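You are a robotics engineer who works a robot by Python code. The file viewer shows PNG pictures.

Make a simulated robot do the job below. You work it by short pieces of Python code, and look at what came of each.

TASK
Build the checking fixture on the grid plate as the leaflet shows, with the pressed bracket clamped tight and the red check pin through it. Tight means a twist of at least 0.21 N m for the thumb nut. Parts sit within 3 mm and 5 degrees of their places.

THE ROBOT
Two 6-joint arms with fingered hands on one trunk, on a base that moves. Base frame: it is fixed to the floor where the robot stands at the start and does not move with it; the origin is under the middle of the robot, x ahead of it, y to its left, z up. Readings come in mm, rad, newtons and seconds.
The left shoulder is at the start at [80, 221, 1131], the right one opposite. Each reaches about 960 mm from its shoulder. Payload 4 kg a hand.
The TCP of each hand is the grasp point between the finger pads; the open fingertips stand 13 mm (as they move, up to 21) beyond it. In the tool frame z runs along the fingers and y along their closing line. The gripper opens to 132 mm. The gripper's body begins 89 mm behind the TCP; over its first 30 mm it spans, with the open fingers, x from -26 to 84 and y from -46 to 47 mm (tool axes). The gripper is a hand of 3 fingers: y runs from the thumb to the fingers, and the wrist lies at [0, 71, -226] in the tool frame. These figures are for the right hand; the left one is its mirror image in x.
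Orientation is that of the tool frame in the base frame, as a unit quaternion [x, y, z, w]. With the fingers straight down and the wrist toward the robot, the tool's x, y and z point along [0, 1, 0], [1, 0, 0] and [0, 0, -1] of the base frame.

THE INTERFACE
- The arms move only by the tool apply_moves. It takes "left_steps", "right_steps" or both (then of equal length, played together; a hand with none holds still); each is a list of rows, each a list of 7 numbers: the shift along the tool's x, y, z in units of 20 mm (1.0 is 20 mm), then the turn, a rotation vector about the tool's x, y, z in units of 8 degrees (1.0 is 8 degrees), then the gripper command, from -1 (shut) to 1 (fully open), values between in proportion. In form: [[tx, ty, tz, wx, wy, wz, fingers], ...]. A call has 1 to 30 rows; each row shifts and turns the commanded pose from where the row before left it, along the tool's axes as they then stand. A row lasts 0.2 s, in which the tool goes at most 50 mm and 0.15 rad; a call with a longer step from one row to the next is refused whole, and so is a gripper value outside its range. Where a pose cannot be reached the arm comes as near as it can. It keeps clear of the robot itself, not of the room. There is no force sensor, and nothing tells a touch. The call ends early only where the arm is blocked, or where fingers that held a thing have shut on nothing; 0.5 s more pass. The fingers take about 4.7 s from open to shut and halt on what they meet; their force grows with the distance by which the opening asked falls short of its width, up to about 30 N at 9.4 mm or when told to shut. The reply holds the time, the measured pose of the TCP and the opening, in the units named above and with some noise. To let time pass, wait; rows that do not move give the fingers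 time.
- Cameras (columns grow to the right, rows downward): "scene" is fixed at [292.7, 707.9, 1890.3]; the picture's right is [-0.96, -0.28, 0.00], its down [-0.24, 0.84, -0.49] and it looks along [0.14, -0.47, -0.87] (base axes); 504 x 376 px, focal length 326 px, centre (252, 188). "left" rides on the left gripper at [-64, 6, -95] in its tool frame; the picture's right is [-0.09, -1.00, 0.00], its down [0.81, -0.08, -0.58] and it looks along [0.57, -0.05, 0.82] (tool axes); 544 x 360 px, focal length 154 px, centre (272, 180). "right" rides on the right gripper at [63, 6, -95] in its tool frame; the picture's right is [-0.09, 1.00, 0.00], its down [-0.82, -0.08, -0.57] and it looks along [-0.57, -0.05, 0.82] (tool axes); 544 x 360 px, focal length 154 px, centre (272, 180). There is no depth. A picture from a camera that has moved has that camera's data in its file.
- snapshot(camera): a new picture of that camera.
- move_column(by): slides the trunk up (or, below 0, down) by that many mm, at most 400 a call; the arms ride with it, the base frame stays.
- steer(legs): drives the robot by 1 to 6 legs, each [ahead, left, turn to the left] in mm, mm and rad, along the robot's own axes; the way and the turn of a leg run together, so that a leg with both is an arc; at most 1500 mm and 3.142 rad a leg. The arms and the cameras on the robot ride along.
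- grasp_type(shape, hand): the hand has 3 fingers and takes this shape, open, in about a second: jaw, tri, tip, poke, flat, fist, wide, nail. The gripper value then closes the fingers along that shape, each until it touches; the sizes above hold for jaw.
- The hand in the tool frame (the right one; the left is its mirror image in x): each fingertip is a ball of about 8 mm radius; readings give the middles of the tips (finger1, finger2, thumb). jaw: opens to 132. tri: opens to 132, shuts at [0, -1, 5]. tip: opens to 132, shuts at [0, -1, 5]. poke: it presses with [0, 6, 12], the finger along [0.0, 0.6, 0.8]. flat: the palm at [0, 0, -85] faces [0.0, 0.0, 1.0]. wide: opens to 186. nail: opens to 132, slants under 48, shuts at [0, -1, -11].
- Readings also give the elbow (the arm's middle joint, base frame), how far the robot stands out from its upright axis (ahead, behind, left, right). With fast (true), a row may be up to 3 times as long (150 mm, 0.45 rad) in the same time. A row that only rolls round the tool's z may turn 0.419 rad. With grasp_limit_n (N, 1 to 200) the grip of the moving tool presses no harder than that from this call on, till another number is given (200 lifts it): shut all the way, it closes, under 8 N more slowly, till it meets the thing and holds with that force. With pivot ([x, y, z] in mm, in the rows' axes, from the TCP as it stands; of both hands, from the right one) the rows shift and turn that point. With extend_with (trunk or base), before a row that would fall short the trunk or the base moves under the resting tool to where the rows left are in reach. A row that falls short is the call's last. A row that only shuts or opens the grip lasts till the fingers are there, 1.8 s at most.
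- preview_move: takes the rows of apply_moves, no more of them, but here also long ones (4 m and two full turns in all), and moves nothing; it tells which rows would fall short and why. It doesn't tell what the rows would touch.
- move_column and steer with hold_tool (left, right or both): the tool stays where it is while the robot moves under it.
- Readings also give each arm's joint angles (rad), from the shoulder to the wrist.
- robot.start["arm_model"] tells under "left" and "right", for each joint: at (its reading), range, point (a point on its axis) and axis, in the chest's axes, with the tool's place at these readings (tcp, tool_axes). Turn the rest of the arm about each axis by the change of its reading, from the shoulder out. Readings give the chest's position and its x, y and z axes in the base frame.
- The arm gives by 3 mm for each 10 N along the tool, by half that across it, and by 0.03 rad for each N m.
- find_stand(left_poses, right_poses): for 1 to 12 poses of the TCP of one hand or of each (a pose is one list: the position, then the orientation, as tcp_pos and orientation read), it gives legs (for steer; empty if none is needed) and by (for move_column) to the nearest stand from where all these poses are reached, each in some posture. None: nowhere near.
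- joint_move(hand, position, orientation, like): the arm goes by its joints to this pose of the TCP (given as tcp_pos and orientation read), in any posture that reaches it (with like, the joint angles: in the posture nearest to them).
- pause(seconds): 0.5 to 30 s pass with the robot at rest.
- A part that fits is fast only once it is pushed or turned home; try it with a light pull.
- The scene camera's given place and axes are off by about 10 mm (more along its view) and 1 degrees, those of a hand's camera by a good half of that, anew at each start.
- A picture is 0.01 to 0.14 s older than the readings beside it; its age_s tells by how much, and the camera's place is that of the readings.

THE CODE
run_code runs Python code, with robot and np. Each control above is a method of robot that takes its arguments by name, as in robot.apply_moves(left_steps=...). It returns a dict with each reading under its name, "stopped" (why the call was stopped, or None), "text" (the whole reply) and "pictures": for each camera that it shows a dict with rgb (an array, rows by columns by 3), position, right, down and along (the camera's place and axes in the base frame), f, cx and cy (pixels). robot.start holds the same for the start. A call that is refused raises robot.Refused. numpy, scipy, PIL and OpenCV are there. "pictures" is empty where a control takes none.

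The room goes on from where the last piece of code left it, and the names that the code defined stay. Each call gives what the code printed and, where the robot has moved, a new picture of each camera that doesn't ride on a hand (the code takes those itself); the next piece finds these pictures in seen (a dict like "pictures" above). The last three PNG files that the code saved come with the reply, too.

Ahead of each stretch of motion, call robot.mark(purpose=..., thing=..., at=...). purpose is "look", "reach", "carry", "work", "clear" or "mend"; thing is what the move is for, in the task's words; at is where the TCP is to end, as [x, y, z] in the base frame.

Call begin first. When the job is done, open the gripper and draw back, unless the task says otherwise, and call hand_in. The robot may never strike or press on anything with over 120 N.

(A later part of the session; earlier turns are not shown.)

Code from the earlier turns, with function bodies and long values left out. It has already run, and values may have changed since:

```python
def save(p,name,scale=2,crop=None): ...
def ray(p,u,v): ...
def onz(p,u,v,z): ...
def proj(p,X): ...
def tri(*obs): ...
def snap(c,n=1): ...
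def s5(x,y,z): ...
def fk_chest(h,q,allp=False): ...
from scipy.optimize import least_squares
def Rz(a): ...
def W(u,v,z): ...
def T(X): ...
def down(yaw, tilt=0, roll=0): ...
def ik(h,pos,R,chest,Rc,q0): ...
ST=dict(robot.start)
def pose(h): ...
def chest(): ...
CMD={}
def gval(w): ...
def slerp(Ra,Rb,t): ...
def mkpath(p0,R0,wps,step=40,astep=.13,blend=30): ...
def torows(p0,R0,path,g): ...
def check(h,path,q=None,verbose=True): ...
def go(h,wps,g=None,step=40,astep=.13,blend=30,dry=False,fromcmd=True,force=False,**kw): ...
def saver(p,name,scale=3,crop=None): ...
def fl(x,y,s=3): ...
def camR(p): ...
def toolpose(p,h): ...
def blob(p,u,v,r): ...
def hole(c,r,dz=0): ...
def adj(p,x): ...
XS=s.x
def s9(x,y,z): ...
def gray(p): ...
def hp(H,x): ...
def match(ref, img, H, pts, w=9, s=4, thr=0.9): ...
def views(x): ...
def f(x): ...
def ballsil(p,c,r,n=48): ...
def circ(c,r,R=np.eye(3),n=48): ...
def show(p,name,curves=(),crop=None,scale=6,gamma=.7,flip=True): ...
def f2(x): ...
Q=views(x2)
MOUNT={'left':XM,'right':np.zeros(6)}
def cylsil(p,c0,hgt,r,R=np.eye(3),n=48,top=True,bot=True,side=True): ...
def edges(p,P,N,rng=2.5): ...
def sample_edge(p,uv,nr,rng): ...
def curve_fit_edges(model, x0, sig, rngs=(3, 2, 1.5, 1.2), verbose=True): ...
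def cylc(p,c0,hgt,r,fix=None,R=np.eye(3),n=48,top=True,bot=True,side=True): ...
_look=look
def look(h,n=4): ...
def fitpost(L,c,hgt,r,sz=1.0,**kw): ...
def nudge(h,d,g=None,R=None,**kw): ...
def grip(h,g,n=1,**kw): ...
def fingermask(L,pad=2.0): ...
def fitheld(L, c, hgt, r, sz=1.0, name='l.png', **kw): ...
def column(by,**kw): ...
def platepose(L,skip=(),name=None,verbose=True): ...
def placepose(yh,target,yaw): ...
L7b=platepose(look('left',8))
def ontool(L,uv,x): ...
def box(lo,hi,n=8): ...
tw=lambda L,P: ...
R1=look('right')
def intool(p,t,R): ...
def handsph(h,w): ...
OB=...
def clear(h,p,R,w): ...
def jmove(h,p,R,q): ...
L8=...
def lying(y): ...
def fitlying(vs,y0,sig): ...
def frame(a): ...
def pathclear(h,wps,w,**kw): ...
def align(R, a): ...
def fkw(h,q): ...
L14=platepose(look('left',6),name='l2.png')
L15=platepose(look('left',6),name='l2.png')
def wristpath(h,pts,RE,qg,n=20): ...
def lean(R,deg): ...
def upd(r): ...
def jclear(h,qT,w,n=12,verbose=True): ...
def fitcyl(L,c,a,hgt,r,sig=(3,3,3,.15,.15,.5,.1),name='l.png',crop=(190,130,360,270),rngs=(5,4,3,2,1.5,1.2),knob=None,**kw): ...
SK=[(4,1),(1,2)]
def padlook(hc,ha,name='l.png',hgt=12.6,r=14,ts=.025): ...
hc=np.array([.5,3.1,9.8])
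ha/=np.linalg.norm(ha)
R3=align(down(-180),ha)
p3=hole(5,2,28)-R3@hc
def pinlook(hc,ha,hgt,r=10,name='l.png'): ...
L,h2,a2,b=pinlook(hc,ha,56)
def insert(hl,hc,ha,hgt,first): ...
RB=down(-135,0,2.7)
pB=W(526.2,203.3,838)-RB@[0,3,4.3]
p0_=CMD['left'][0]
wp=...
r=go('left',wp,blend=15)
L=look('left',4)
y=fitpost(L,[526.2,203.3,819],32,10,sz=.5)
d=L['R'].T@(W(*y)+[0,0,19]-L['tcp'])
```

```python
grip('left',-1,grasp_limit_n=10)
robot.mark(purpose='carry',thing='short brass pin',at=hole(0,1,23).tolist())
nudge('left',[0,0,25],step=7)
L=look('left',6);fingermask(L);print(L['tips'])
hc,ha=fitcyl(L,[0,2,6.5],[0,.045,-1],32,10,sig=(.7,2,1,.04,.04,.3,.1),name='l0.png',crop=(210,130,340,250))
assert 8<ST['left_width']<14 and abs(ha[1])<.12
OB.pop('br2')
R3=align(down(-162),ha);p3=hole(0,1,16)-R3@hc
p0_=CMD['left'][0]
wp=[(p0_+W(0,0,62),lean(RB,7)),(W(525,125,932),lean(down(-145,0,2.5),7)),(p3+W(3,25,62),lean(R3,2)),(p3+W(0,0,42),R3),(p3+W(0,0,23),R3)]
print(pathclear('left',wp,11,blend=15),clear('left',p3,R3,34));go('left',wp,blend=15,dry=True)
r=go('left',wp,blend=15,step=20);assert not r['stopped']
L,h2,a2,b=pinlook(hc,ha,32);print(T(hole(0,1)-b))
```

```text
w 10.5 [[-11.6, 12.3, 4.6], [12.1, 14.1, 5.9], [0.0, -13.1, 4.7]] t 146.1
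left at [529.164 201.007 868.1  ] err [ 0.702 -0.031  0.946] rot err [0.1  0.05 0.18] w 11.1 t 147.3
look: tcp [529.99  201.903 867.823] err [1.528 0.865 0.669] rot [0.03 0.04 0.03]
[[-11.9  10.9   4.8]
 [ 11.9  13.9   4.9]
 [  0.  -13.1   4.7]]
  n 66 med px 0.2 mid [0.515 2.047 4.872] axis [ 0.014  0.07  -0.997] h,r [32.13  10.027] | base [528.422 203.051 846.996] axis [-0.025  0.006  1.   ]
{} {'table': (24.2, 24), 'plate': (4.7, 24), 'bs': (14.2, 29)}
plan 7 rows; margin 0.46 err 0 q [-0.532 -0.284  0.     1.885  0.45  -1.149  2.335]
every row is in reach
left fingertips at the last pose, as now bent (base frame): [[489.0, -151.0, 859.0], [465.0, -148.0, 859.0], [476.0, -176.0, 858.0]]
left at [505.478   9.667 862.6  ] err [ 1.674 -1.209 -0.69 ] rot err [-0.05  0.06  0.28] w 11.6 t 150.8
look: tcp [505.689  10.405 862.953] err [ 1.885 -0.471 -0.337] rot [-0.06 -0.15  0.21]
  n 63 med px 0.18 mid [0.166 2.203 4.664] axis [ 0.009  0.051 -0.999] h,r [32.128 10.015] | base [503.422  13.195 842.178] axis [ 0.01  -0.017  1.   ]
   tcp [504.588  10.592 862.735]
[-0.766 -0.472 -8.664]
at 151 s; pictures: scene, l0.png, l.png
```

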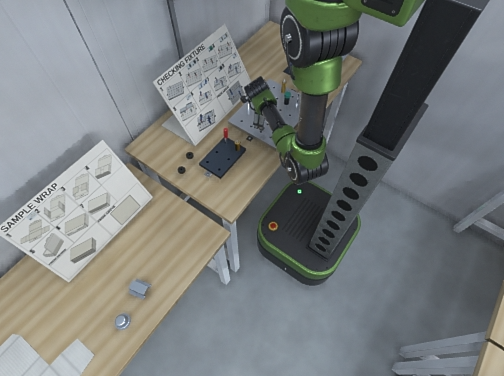

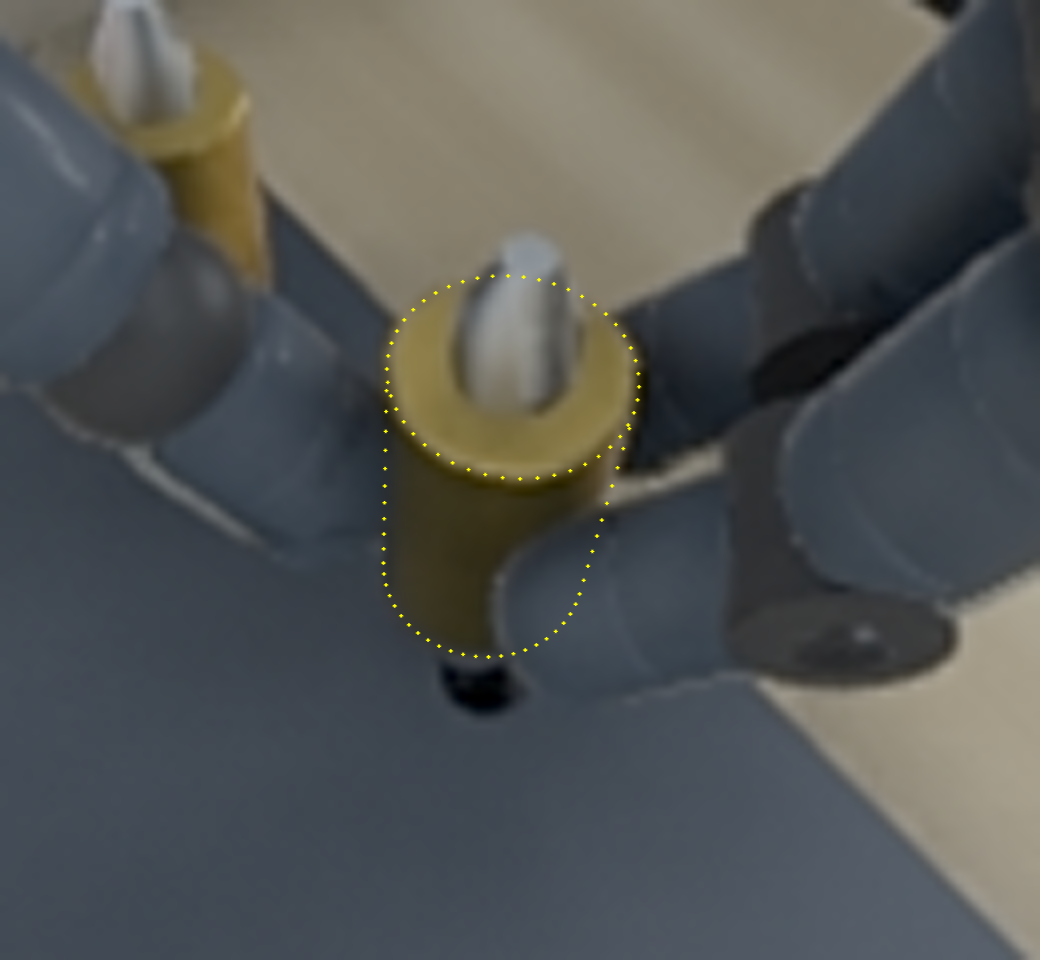

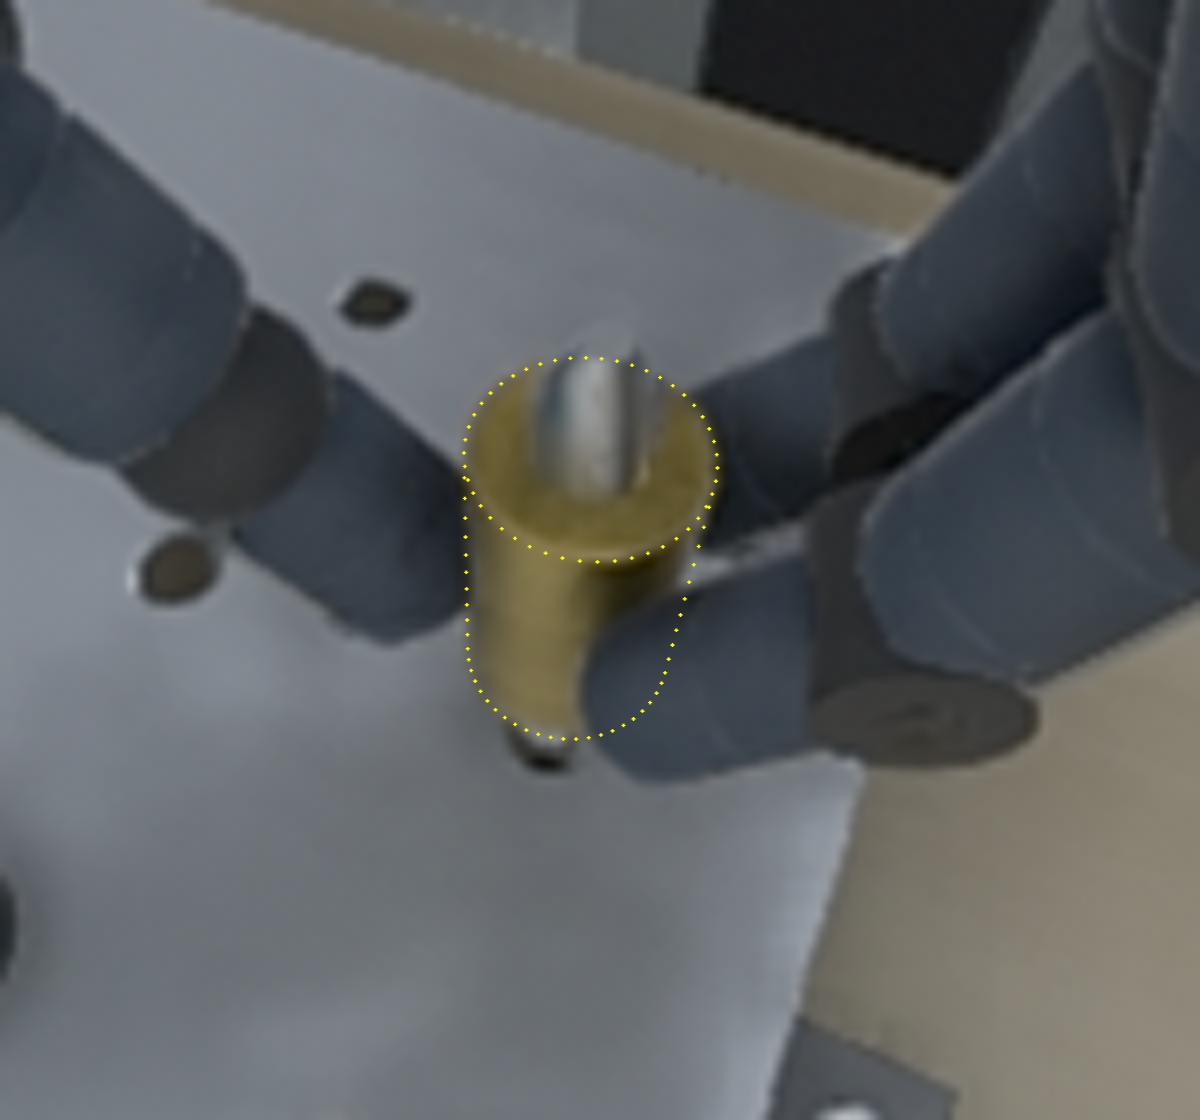

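```python
SK.append((0,1))
print(insert(hole(0,1),h2,a2,32,W(-.4,-.5,-2.5)))
# meanwhile: locate bracket and clamps from pictures already taken
S2=adj(snap('scene',6),XS)
show(S2,'s.png',[],(270,20,380,110),11,flip=False,gamma=.9)
show(L15,'l2.png',[],(0,40,180,300),5)
```

```text
left at [506.05    9.556 860.4  ] err [ 2.646 -0.82  -0.39 ] rot err [-0.05  0.06  0.28] w 11.6 t 151.4
look: tcp [505.238  10.511 861.186] err [1.834 0.136 0.396] rot [-0.03 -0.02  0.18]
  n 64 med px 0.12 mid [0.079 2.254 4.428] axis [ 0.005  0.047 -0.999] h,r [32.107  9.995] | base [503.486  12.624 840.113] axis [ 0.014 -0.021  1.   ]
   tcp [504.642   9.902 860.417]
off [-0.774  0.053 -6.589]
left at [503.     10.042 851.4  ] err [ 0.215 -0.376  0.61 ] rot err [ 0.02 -0.15  0.16] w 11.6 t 153.3
look: tcp [503.485   9.463 851.489] err [ 0.699 -0.955  0.699] rot [ 0.06 -0.17  0.12]
  n 63 med px 0.19 mid [0.07  2.082 4.452] axis [ 0.067  0.05  -0.997] h,r [32.134  9.984] | base [502.752  12.874 829.429] axis [-0.046 -0.037  0.998]
   tcp [502.869  10.049 849.761]
left at [505.324  10.675 841.9  ] err [2.539 0.256 3.049] rot err [-0.12 -0.08  0.28] w 12.0 t 154.3
look: tcp [504.68   11.458 842.715] err [1.894 1.04  3.864] rot [-0.1  -0.1   0.16]
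  n 60 med px 0.15 mid [0.49  2.215 4.037] axis [ 0.015  0.072 -0.997] h,r [32.05  10.002] | base [502.798  12.874 821.74 ] axis [-0.004  0.002  1.   ]
   tcp [504.02   10.714 841.634]
True
at 154 s; pictures: scene, l.png, s.png, l2.png
```

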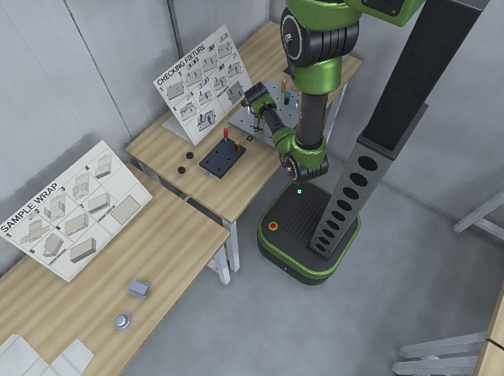

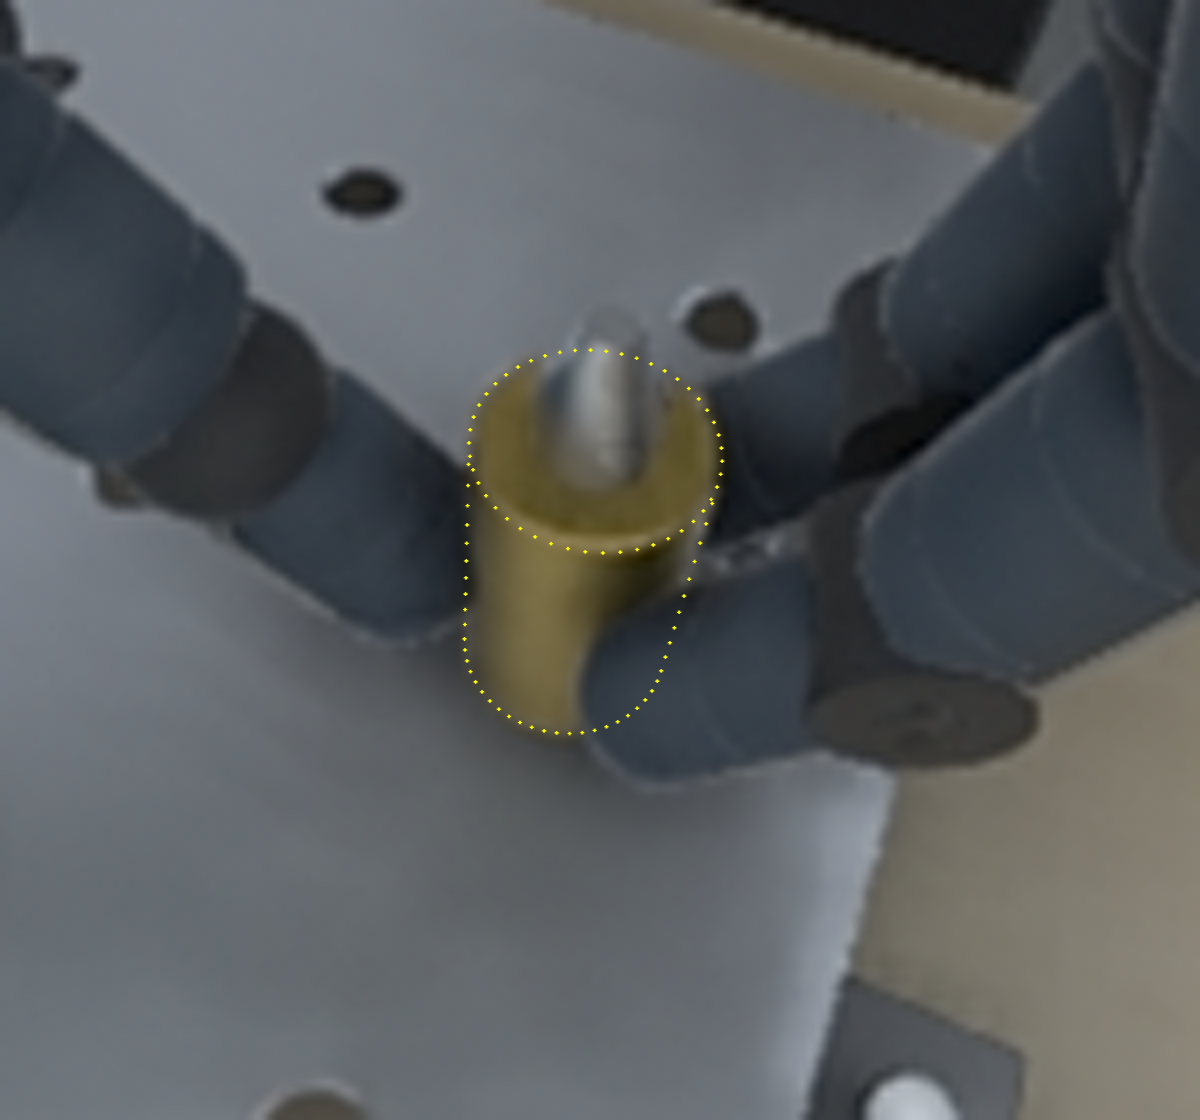

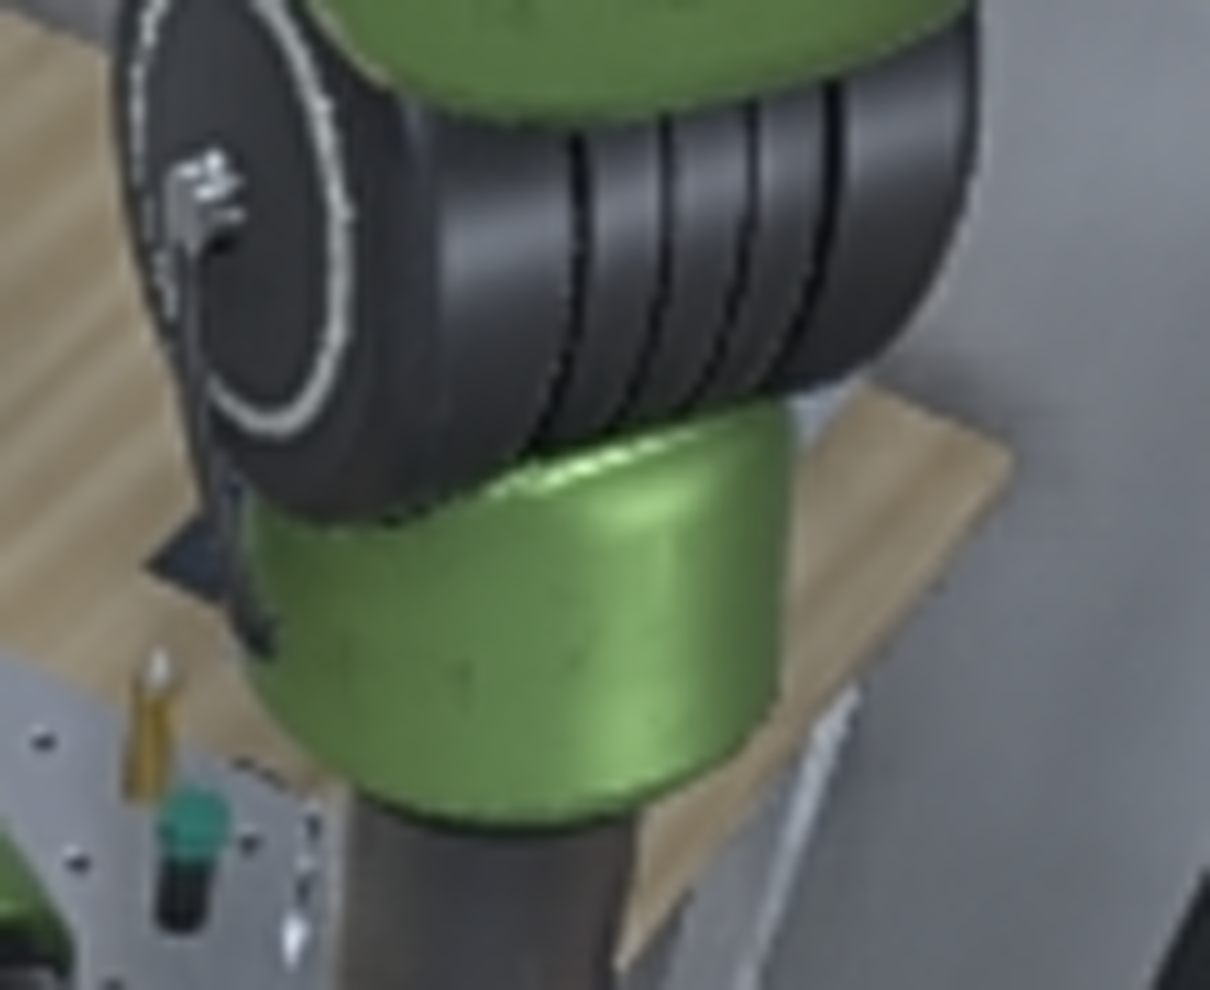

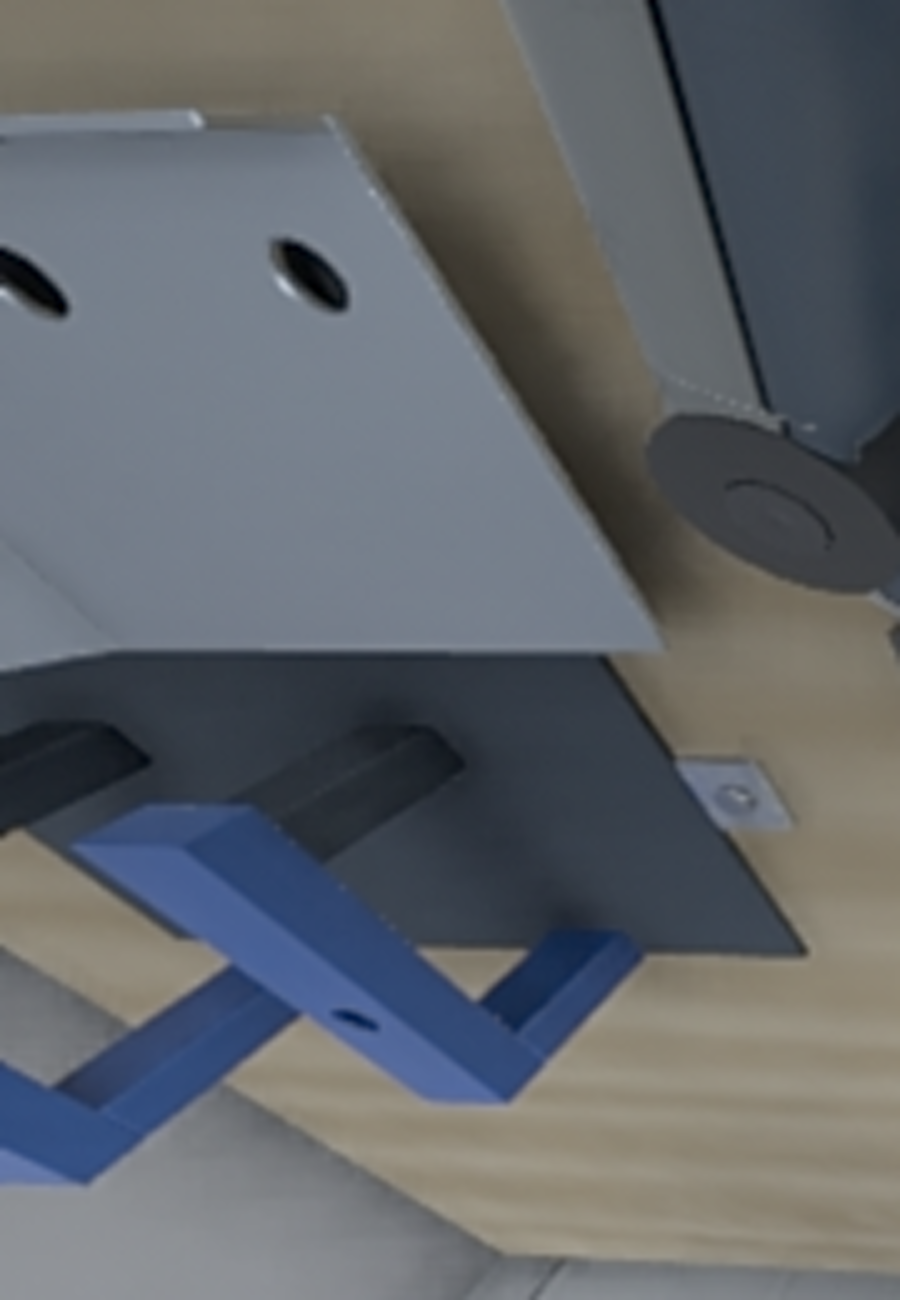

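```python
robot.mark(purpose='clear',thing='short brass pin',at=(p3+[0,0,60]).tolist())
grip('left',gval(36))
OB['p1']=(*T(hole(0,1))[:2],866,10)
RN=down(-122,0,1)
p0_=CMD['left'][0]
wp=[(p0_+W(0,0,55),R3),(W(555,130,925),down(-145)),(W(620,225,920),down(-130)),(W(669,278,860),RN)]
print(pathclear('left',wp,42,blend=15))
robot.mark(purpose='reach',thing='thumb nut',at=wp[-1][0].tolist())
r=go('left',wp,blend=15,g=gval(44))
LN=look('left',6)
S2=adj(snap('scene',6),XS)
show(S2,'s.png',[],(260,20,380,130),9,flip=False,gamma=.9)
show(L7b,'l.png',[],(385,85,490,180),10)
show(L8,'l2.png',[],(180,10,245,80),12)
```

```text
w 37.6 [[-12.2, 25.8, 5.1], [11.9, 24.7, 5.1], [0.4, -26.7, 4.4]] t 155.5
{'plate': (10.8, 24), 'bs': (14.9, 28), 'p1': (11.6, 0), 'br3': (24.8, 0), 'red': (16.5, 24), 'leaf': (24.7, 28)}
left at [669.837 277.642 862.   ] err [ 0.837 -0.358  2.   ] rot err [-0.11  0.09 -0.08] w 45.3 t 158.8
look: tcp [670.799 277.594 861.66 ] err [ 1.799 -0.406  1.66 ] rot [-0.16 -0.02 -0.04]
at 159 s; pictures: scene, s.png, l.png, l2.png
```

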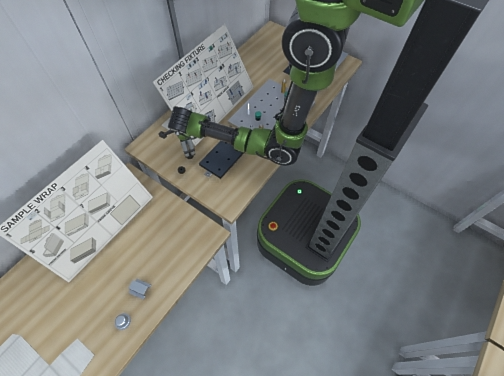

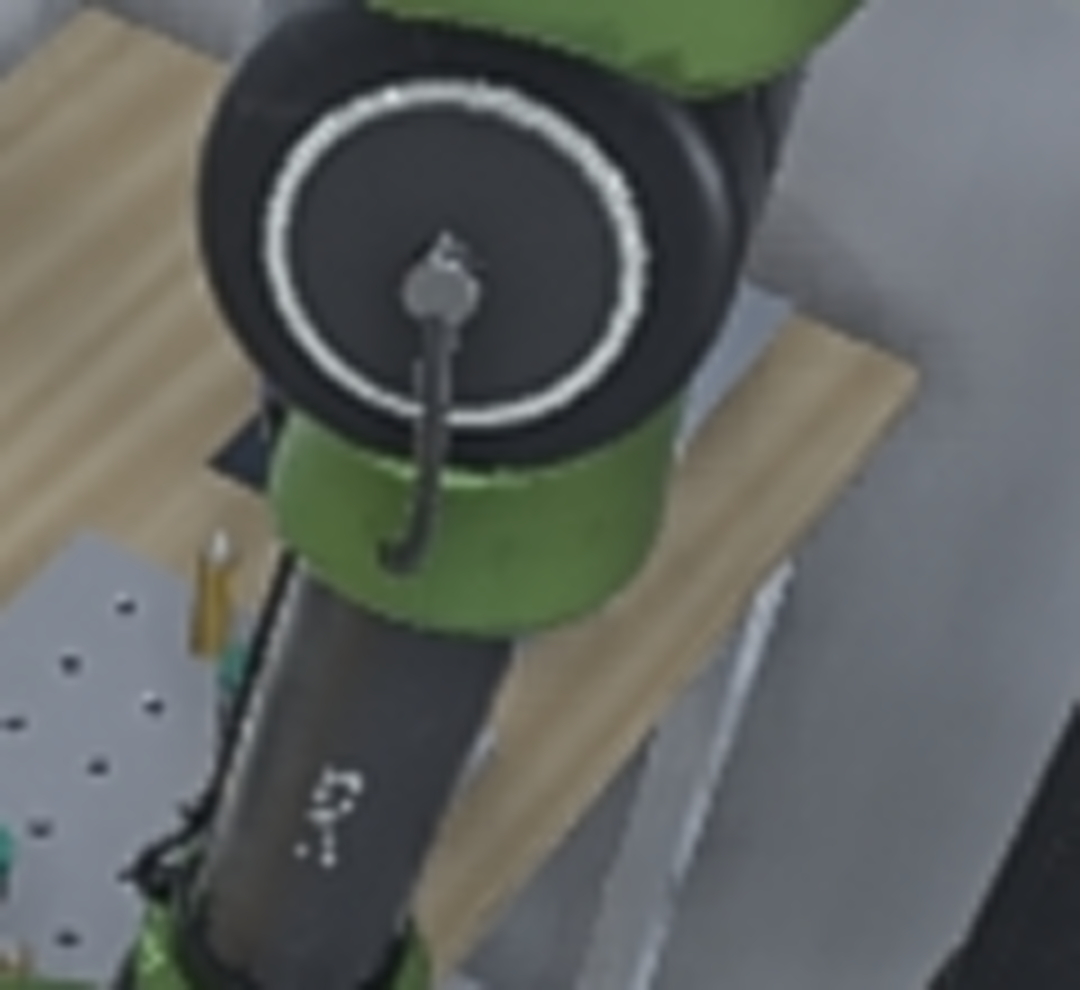

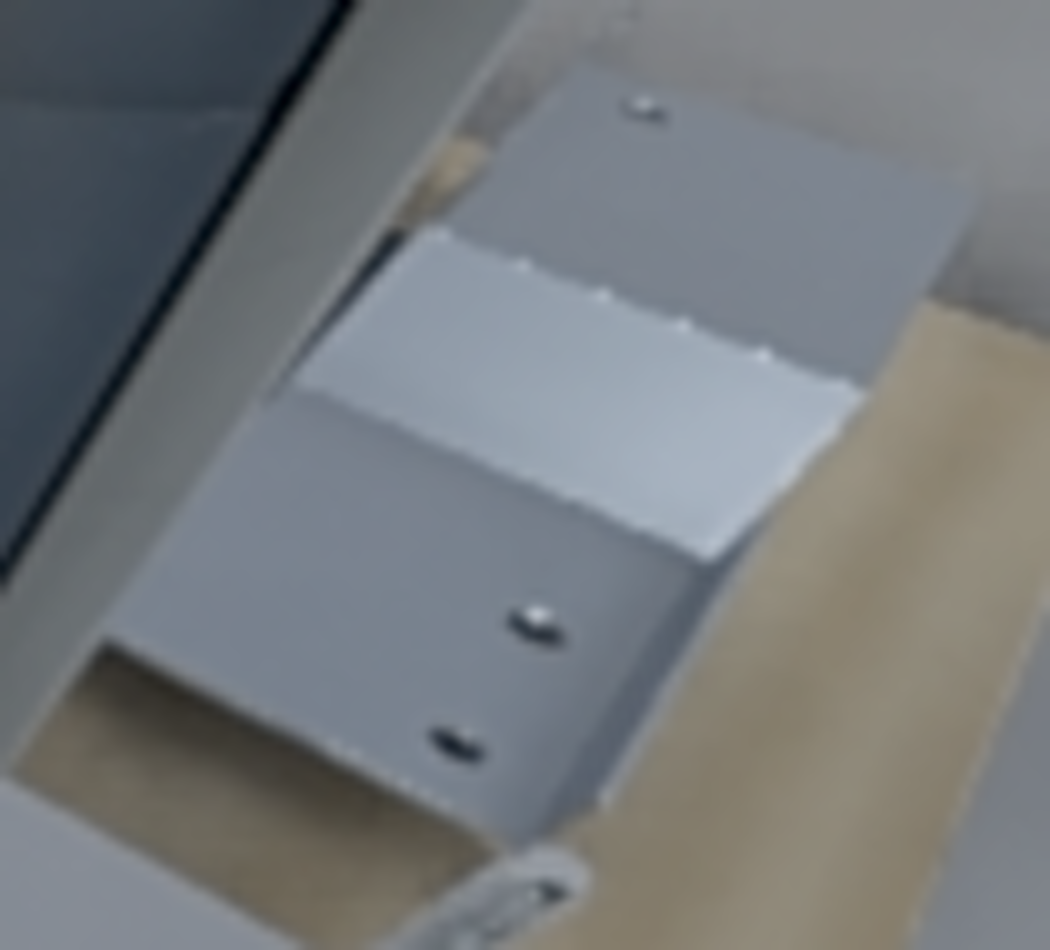

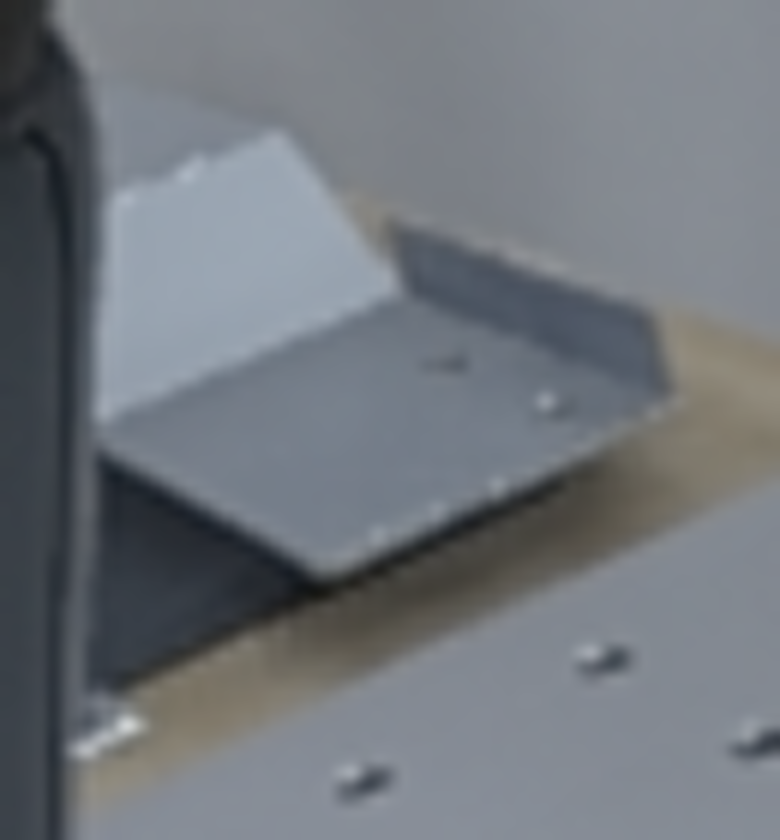

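```python
def cr(x,y,x0,y0,s): return (544-x0-x/s,360-y0-y/s)
a7=lambda x,y:(L7b,*cr(x,y,385,85,10));a8=lambda x,y:(L8,*cr(x,y,180,10,12));a15=lambda x,y:(L15,*cr(x,y,0,40,5));a14=lambda x,y:(L14,*fl(x,y));a4=lambda x,y:(Q['L4'],*fl(x,y))
for n,o in dict(BL=[a7(103,635),a8(325,575),a15(665,652),a14(248,470)],FL=[a8(675,398),a15(331,118),a14(33,194)],h0=[a7(457,742),a15(308,275),a14(31,268)],h1=[a7(537,625),a15(25,283)],fltop=[a7(605,800),a8(652,310),a15(198,115)],bendB=[a7(288,380),a15(115,650)],bendF=[a7(708,562),a8(405,288)],bendF2=[a7(868,397),a8(278,128)],c1hole=[a15(355,1020),a14(95,674),a4(1074,286)],c1heel=[a15(510,1102),a14(193,724),a4(1023,279)],c1nose=[a15(185,847),a14(2,566)]).items():
    X,e=tri(*o);print(n,T(X),np.round(e,1))
for z in[855,860]:
  for n,(x_,y_) in dict(BR=(585,63),FR=(980,188),h2=(645,108),bendB2=(432,228)).items(): print(z,n,T(onz(*a7(x_,y_),z)))
for z in [880,885]: print(T(onz(*a15(88,1184),z)))
print(ST['right_joint angles'])
```

```text
BL [ 513.539 -331.531  817.683] [5.3 2.6 2.3 1.6]
FL [ 426.94  -332.903  817.813] [0.3 0.6 0.4]
h0 [ 446.159 -355.567  816.263] [0.3 0.3 0.2]
h1 [ 446.963 -404.355  817.466] [0.3 0.3]
fltop [ 426.653 -334.136  832.087] [0.2 0.1 0.3]
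bendB [ 517.181 -457.306  818.16 ] [0.8 0.8]
bendF [ 428.722 -452.246  819.614] [0. 0.]
bendF2 [ 428.322 -495.919  842.473] [0.7 0.7]
c1hole [ 602.804 -432.963  851.873] [0.2 0.8 0.6]
c1heel [ 636.109 -412.288  853.859] [0.6 0.6 0.6]
c1nose [ 543.827 -422.923  848.938] [1.4 1.4]
855 BR [ 516.822 -579.718  855.   ]
855 FR [ 434.966 -581.882  855.   ]
855 h2 [ 499.43  -564.789  855.   ]
855 bendB2 [ 515.502 -463.958  855.   ]
860 BR [ 516.474 -563.991  860.   ]
860 FR [ 436.726 -566.099  860.   ]
860 h2 [ 499.53  -549.446  860.   ]
860 bendB2 [ 515.187 -451.213  860.   ]
[ 630.194 -490.069  880.   ]
[ 615.82  -467.423  885.   ]
[-0.026, 1.353, 0.0, 2.264, -0.017, 1.969, 0.014]
at 159 s; pictures: none, as the robot has not moved
```

```python
c,Rc=chest();c2=c+[0,0,92]
for n,p,R in[('pick',W(471,-480,823),down(90)),('prepick',W(471,-480,900),down(90)),('mid',W(528,-238,930),down(90)),('mid lean',W(528,-238,930),lean(down(90),-12)),('preplace',W(528,-112,895),down(90)),('preplace',W(528,-112,880),down(90)),('place',W(528,-112,858),down(90)),
 ('c1',W(595,-433,850),down(180)),('c1',W(595,-433,850),down(0)),('c1 place',W(595,-36,915),down(180)),('c1 place',W(595,-36,915),down(0)),('c2',W(595,-503,874),down(0)),('c2',W(595,-503,874),down(180)),('c2 place',W(460,-188,940),down(180)),('c2 place',W(460,-188,940),down(0))]:
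    print(n,ik('right',p,R,c2,Rc,[0,.3,0,1.1,0,-1.7,0]))
for h in['left','right']:
  for p in[W(602,-36,890),W(454,-188,912)]:
    q=[0,.3,0,1.1,0,-1.7,0];o=[]
    for yaw in range(-180,180,20):
        q,e,m=ik(h,p,down(yaw),c2,Rc,[0,.3,0,1.1,0,-1.5,q[6]]);q[6]=(q[6]+np.pi)%(2*np.pi)-np.pi;o.append(f'{yaw}:{q[5]:.2f}/{q[6]:.1f}'+('X' if e>.005 else ''))
    print(h,T(p),' '.join(o))
```

```text
pick (array([ 0.689,  0.099,  0.   ,  1.084, -0.431, -1.739, -0.643]), 0.0, 0.27)
prepick (array([ 0.688,  0.013,  0.   ,  1.426, -0.463, -1.971, -0.758]), 0.0, 0.04)
mid (array([-0.008, -0.083,  0.   ,  1.617,  0.002, -2.233,  0.005]), 0.0, -0.23)
mid lean (array([-0.008, -0.214,  0.   ,  1.771,  0.001, -2.045,  0.005]), 0.0, -0.04)
preplace (array([-0.355, -0.003,  0.   ,  1.428,  0.255, -2.079,  0.4  ]), 0.0, -0.07)
preplace (array([-0.355,  0.009,  0.   ,  1.369,  0.249, -2.034,  0.387]), 0.0, -0.03)
place (array([-0.355,  0.03 ,  0.   ,  1.277,  0.241, -1.965,  0.368]), 0.0, 0.04)
c1 (array([ 0.34 ,  0.026,  0.   ,  1.258, -0.733, -1.132, -1.643]), 0.0, 0.87)
c1 (array([ 0.652,  0.235,  0.   ,  0.991,  0.537, -1.681,  0.849]), 0.0, 0.33)
c1 place (array([-0.677,  0.181,  0.   ,  1.265, -0.556, -1.878, -0.951]), 0.0, 0.13)
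c1 place (array([-0.372, -0.02 ,  0.   ,  1.506,  0.678, -1.272,  1.804]), 0.0, 0.74)
c2 (array([ 0.768,  0.36 ,  0.   ,  0.886,  0.486, -1.752,  0.762]), 0.0, 0.26)
c2 (array([ 0.508,  0.083,  0.   ,  1.266, -0.692, -1.074, -1.828]), 0.0, 0.93)
c2 place (array([-0.533, -0.365,  0.   ,  1.89 , -0.619, -1.865, -1.122]), 0.0, 0.14)
c2 place (array([ 0.089, -0.45 ,  0.   ,  1.947,  0.693, -1.574,  1.453]), 0.0, 0.43)
left [602. -36. 890.] -180:-1.16/1.8 -160:-0.93/2.2 -140:-0.76/2.7 -120:-0.72/-3.0 -100:-0.83/-2.4 -80:-1.03/-2.0 -60:-1.25/-1.7 -40:-1.47/-1.4 -20:-1.66/-1.1 0:-1.80/-0.8 20:-1.91/-0.5 40:-1.97/-0.2 60:-1.98/0.1 80:-1.95/0.4 100:-1.87/0.7 120:-1.74/1.0 140:-1.58/1.2 160:-1.38/1.5
left [ 454. -188.  912.] -180:-0.91/2.4 -160:-0.79/2.9 -140:-0.81/-2.8 -120:-0.96/-2.3 -100:-1.17/-1.9 -80:-1.39/-1.6 -60:-1.59/-1.3 -40:-1.77/-1.0 -20:-1.90/-0.7 0:-1.99/-0.4 20:-2.03/-0.1 40:-2.02/0.2 60:-1.97/0.5 80:-1.87/0.8 100:-1.72/1.1 120:-1.54/1.4 140:-1.33/1.7 160:-1.11/2.0
right [602. -36. 890.] -180:-1.80/-0.9 -160:-1.64/-1.2 -140:-1.44/-1.5 -120:-1.22/-1.7 -100:-0.99/-2.1 -80:-0.80/-2.5 -60:-0.72/-3.1 -40:-0.80/2.5 -20:-0.99/2.1 0:-1.22/1.7 20:-1.44/1.5 40:-1.63/1.2 60:-1.80/0.9 80:-1.92/0.6 100:-1.99/0.3 120:-2.01/0.0 140:-1.99/-0.3 160:-1.92/-0.6
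right [ 454. -188.  912.] -180:-1.80/-1.1 -160:-1.61/-1.3 -140:-1.37/-1.5 -120:-1.10/-1.8 -100:-0.82/-2.3 -80:-0.64/-3.0 -60:-0.73/2.5 -40:-0.98/2.0 -20:-1.26/1.7 0:-1.51/1.4 20:-1.73/1.2 40:-1.90/0.9 60:-2.04/0.7 80:-2.13/0.4 100:-2.17/0.1 120:-2.15/-0.2 140:-2.08/-0.5 160:-1.96/-0.8
at 159 s; pictures: none, as the robot has not moved
```

```python
PS=[('right','pick',W(471,-480,823),down(90)),('right','prepick',W(471,-480,880),down(90)),('right','mid',W(528,-380,925),lean(down(90),-14)),('right','mid2',W(528,-238,925),lean(down(90),-10)),('right','preplace',W(528,-112,900),down(90)),
('right','c1',W(595,-433,850),down(0)),('right','c1p',W(595,-36,915),down(0)),('right','c1p',W(595,-36,870),down(0)),('right','c2',W(595,-503,874),down(0)),('right','c2p',W(460,-188,940),down(180)),('right','c2b',W(595,-503,874),down(180)),('right','c2pb',W(460,-188,940),down(0)),('left','n2',W(646,351,815),down(-90)),('left','red',W(503,-37,960),down(-150))]
for du,dv,dz in[(0,-120,92),(-40,-100,92),(-50,-120,80),(-70,-60,92)]:
    print(du,dv,dz)
    for h,n,p,R in PS:
        q,e,m=ik(h,p,R,c+W(du,dv,dz),Rc,[0,.3,0,1.1,0,-1.5,0 if h=='right' else 2.3]);print(f'{n}:{m}/{e}/{q[1]:.2f}',end='  ')
    print()
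```

```text
0 -120 92
pick:0.15/0.0/-0.08  prepick:-0.02/0.0/-0.14  mid:0.01/0.0/-0.23  mid2:-0.02/0.0/-0.13  preplace:0.03/0.0/0.15  c1:0.42/0.0/0.05  c1p:0.92/0.0/0.14  c1p:1.04/0.0/0.18  c2:0.28/0.0/0.11  c2p:-0.06/0.0/-0.16  c2b:0.73/0.0/-0.04  c2pb:0.66/0.0/-0.39  n2:0.8/0.0/0.26  red:0.58/0.0/-0.42  
-40 -100 92
pick:0.17/0.0/0.05  prepick:-0.02/0.0/-0.02  mid:0.01/0.0/-0.12  mid2:-0.04/0.0/-0.05  preplace:0.02/0.0/0.22  c1:0.44/0.0/0.18  c1p:0.88/0.0/0.21  c1p:0.99/0.0/0.26  c2:0.32/0.0/0.25  c2p:-0.0/0.0/-0.12  c2b:0.76/0.0/0.08  c2pb:0.66/0.0/-0.31  n2:0.68/0.0/0.34  red:0.66/0.0/-0.31  
-50 -120 80
pick:0.11/0.0/0.03  prepick:-0.07/0.0/-0.02  mid:-0.03/0.0/-0.10  mid2:-0.06/0.0/-0.01  preplace:0.01/0.0/0.27  c1:0.44/0.0/0.17  c1p:0.88/0.0/0.26  c1p:0.96/0.0/0.30  c2:0.31/0.0/0.23  c2p:-0.04/0.0/-0.07  c2b:0.7/0.0/0.09  c2pb:0.66/0.0/-0.27  n2:0.64/0.0/0.39  red:0.63/0.0/-0.30  
-70 -60 92
pick:0.22/0.0/0.18  prepick:0.02/0.0/0.10  mid:0.02/0.0/-0.03  mid2:-0.05/0.0/0.01  preplace:-0.01/0.0/0.25  c1:0.47/0.0/0.34  c1p:0.82/0.0/0.23  c1p:0.94/0.0/0.28  c2:0.38/0.0/0.43  c2p:0.08/0.0/-0.12  c2b:0.83/0.0/0.20  c2pb:0.54/0.0/-0.26  n2:0.65/0.0/0.36  red:0.62/0.0/-0.20
at 159 s; pictures: none, as the robot has not moved
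```

```python
robot.mark(purpose='reach',thing='pressed bracket',at=W(471,-480,823).tolist())
column(90)
pT,RTg=W(480,-330,1010),lean(down(90),-28)
qT,e,m=ik('right',pT,RTg,*chest(),[0.3,0,0,1.6,-.3,-1.9,-.4]);print(qT,e,m)
jclear('right',qT,132)
print(T(onz(R1,545/2,400/2,0)),ST['trunk travel left (down, up)'])
```

```text
[ 0.458 -0.476  0.     2.196 -0.099 -1.907 -0.486] 0.0 0.1
   [ 432.556 -233.651 1631.449] [ 0.    -0.001 -1.   ] {}
   [ 373.933 -233.649 1652.264] [-0.499  0.05  -0.865] {}
   [ 354.655 -231.298 1709.128] [-0.857  0.137 -0.496] {}
   [ 388.765 -234.031 1774.013] [-0.974  0.227  0.007] {}
   [ 472.925 -249.046 1815.163] [-0.816  0.28   0.505] {}
   [ 587.126 -279.572 1806.147] [-0.429  0.267  0.863] {}
   [ 700.334 -322.399 1733.581] [0.078 0.181 0.98 ] {}
   [ 779.428 -367.777 1601.332] [0.563 0.046 0.826] {}
   [ 798.801 -401.878 1430.012] [ 0.893 -0.089  0.442] {}
   [ 747.794 -411.159 1251.814] [ 0.984 -0.167 -0.064] {}
   [ 633.775 -387.153 1102.099] [ 0.823 -0.142 -0.55 ] {}
   [ 480.007 -329.986 1010.003] [ 0.469  0.    -0.883] {}
[  303.801 -1665.95      0.   ] [-833.0, 7.0]
at 161 s; pictures: scene
```

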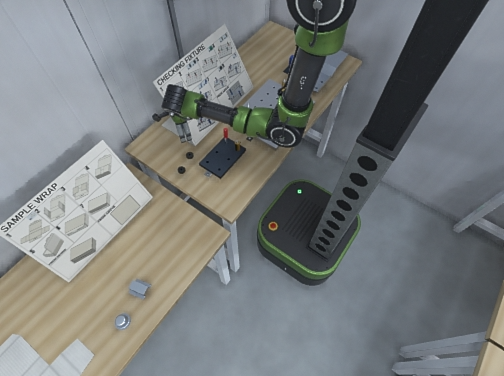

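```python
pT,RTg=W(560,-130,975),lean(down(90),-24)
qT,e,m=ik('right',pT,RTg,*chest(),[-0.3,0,0,1.6,.3,-1.9,.4]);print(qT,e,m)
try:
    r=jmove('right',pT,RTg,qT)
    Ra=_look('right',6);save(Ra,'r.png',3)
except robot.Refused as ex: print('refused',ex)
```

```text
[-0.372 -0.216  0.     1.91   0.106 -1.954  0.395] 0.0 0.05
[ 560.796 -130.039  974.2  ] [-0.372, -0.222, 0.0, 1.915, 0.105, -1.946, 0.393] 168.1 [159.9, -74.4, 1580.3]
look: tcp [ 561.189 -129.822  974.083] err [ 1.189  0.178 -0.917] rot [-0.05 -0.27 -0.01]
at 168 s; pictures: scene, r.png
```

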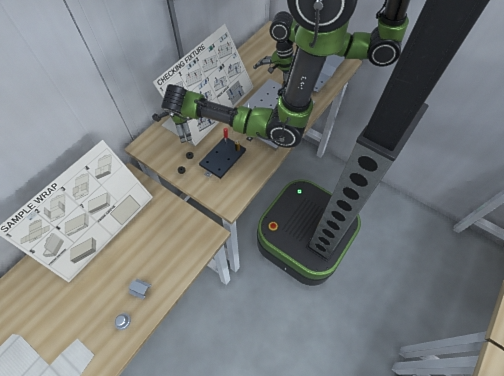

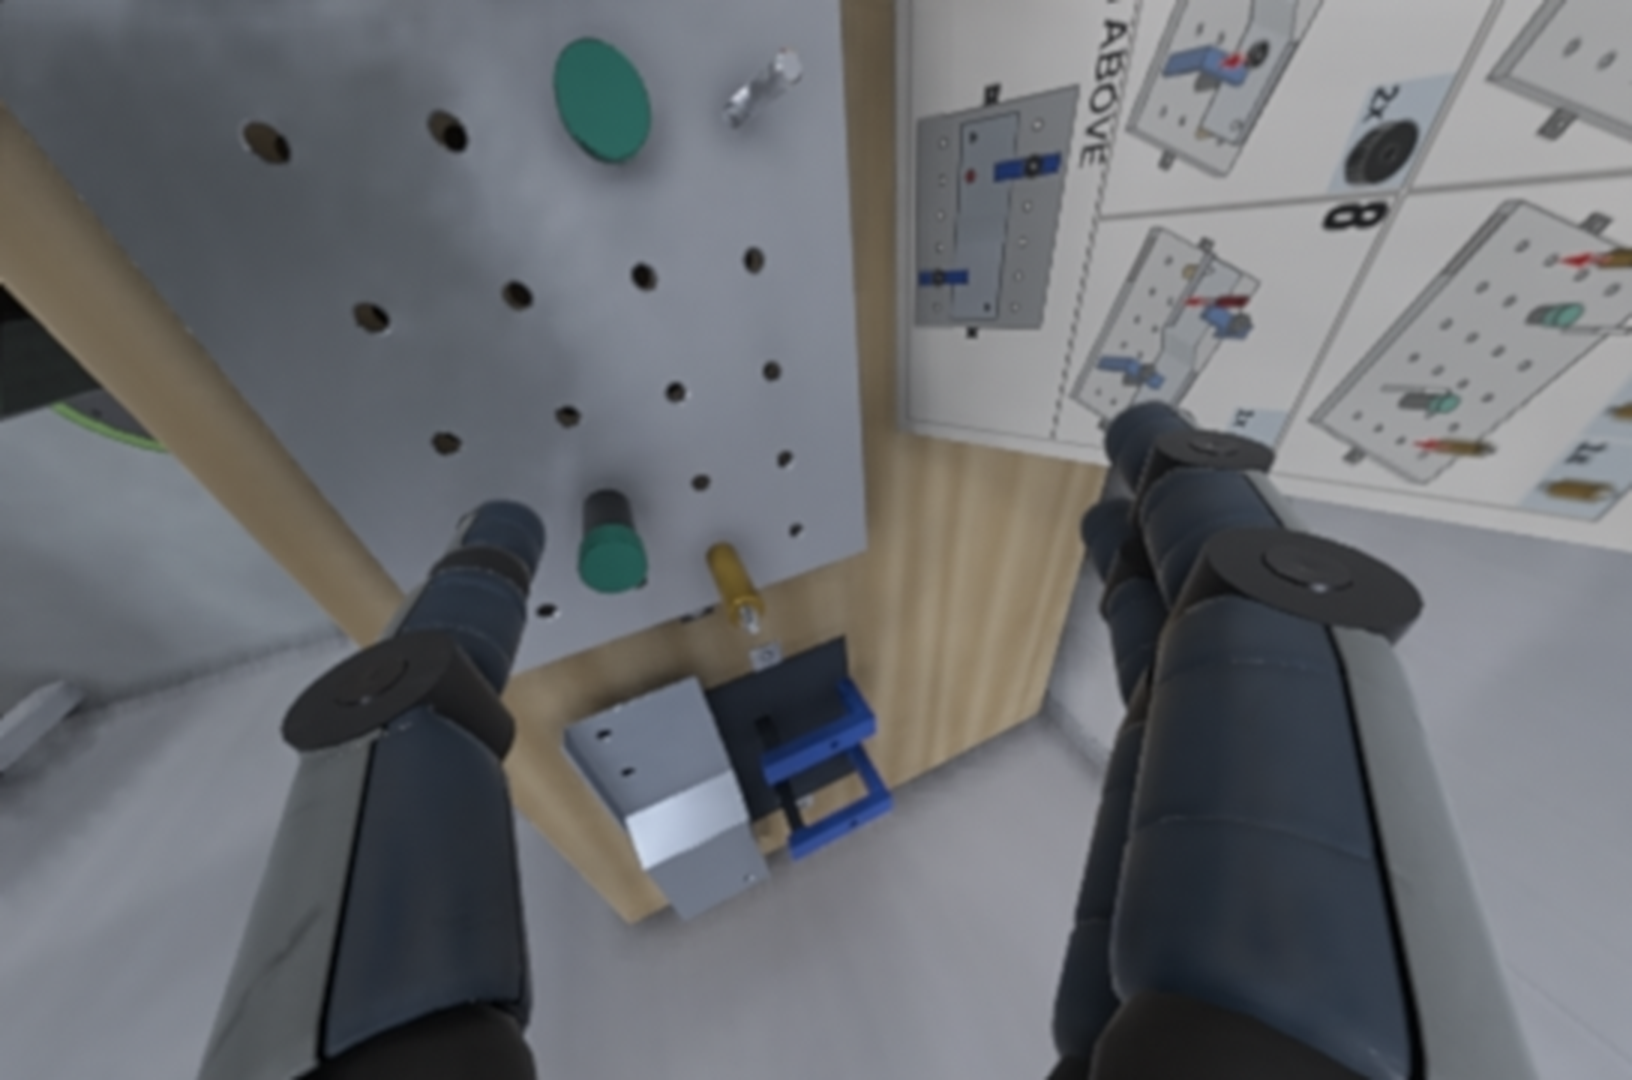

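```python
hs={(1,0):(267,143),(1,1):(448,131),(2,0):(372,317),(2,1):(517,295),(2,2):(643,276),(2,3):(753,260),(3,0):(446,443),(3,1):(567,416),(3,2):(675,392),(3,3):(771,371),(4,2):(700,482),(4,3):(785,458),(5,3):(796,530),(5,0):(546,610)}
HR={k_:blob(Ra,v[0]/3,v[1]/3,3+(620-v[1])/110) for k_,v in hs.items()}
HR={k_:(np.array(b[:2]) if b and b[3]<.12 else np.array(hs[k_])/3) for k_,b in HR.items()}
FR={2:[(545,535),(537,515),(520,503),(500,500),(480,506)],0:[(1106,440),(1112,420),(1130,406),(1150,402)],1:[(1081,530),(1087,512),(1100,501)]}
tipsR=np.array([[12,74,4.9],[-11.8,74,4.9],[-.3,-75,4]])
def f(x):
    q=adj(Ra,x[:6]);r=list(x[:3]/5)+list(x[3:6]/.008)+list(x[6:9]/1.)+list(x[9:12]/.002)
    cs=Ra['tcp']+tipsR@Ra['R'].T
    for i,pts in FR.items():
        for a,b in pts:
            o,dd=ray(q,a/3,b/3);r.append((np.linalg.norm(np.cross(cs[i]-o,dd))-(8.5 if i==2 else 7.9))/.5)
    q=adj(q,x[6:12])
    for k_,uv in HR.items(): r+=list((proj(q,hole(*k_))-uv)/.2)
    return np.array(r)
s=least_squares(f,np.zeros(12),loss='soft_l1',x_scale='jac');print(s.x,s.fun[12:24],s.fun[24:].std(),np.sqrt(np.diag(np.linalg.inv(s.jac.T@s.jac))))
MOUNT['right']=s.x[:6].copy();Ra2=adj(adj(Ra,s.x[:6]),s.x[6:])
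ar=lambda x,y:(Ra2,x/3,y/3)
for n,o in dict(h0=[a7(457,742),a15(308,275),ar(603,735)],BL=[a8(325,575),a15(665,652),ar(696,678)],c1=[a15(355,1020),a4(1074,286),ar(834,745)],h2=[a7(645,108),ar(749,878)],FR=[a7(980,188),ar(686,920)],BR=[a7(585,63),ar(771,877)]).items():
    X,e=tri(*o);print(n,T(X),np.round(e,1))
for n,v in dict(c2=(854,823,876),c2nose=(792,858,876),c1nose=(765,786,852),tray=(845,636,804)).items(): print(n,T(onz(*ar(*v[:2]),v[2])))
```

```text
[ 3.714  1.898  8.408  0.002 -0.015 -0.01   0.468 -0.384 -0.619  0.    -0.     0.   ] [-0.165 -0.161  0.185  0.352  0.277 -0.417  0.183 -0.241 -1.169 -0.444  0.079  0.554] 0.7879217805425227 [0.753 0.476 0.45  0.003 0.004 0.003 0.515 0.545 0.585 0.002 0.002 0.002]
h0 [ 446.19  -353.19   818.004] [0.5 0.3 0.4]
BL [ 516.062 -333.489  816.695] [1.5 0.7 0.9]
c1 [ 602.312 -431.486  851.936] [0.4 0.5 0.4]
h2 [ 499.209 -602.744  842.613] [0. 0.]
FR [ 430.19  -626.606  840.614] [0.3 0.3]
BR [ 518.365 -649.291  832.882] [0. 0.]
c2 [ 603.436 -520.337  876.   ]
c2nose [ 542.827 -525.239  876.   ]
c1nose [ 539.405 -443.089  852.   ]
tray [ 639.81  -365.866  804.   ]
at 168 s; pictures: none, as the robot has not moved
```

```python
RK=lean(down(90.6),-6)
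wp=[(W(495,-370,945),lean(down(90),-20)),(W(472,-478,885),RK)]
go('right',wp,dry=True)
r=go('right',wp,g=gval(104));assert not r['stopped']
Rb=look('right',6);print(Rb['tips']);show(Rb,'r.png',[],None,3,flip=False,gamma=.8)
```

```text
plan 10 rows; margin 0.05 err 0 q [ 0.729 -0.032  0.     1.455 -0.408 -1.86  -0.773]
every row is in reach
right fingertips at the last pose, as now bent (base frame): [[354.0, -624.0, 888.0], [346.0, -647.0, 888.0], [210.0, -586.0, 873.0]]
right at [ 473.515 -478.506  884.4  ] err [ 1.515 -0.506 -0.6  ] rot err [-0.09  0.21 -0.17] w 103.3 t 171.1
look: tcp [ 473.217 -478.713  884.694] err [ 1.217 -0.713 -0.306] rot [-0.05  0.27 -0.13]
[[ 11.9  59.8   5. ]
 [-12.4  60.    4.9]
 [  0.1 -61.6   3.7]]
at 171 s; pictures: scene, r.png
```

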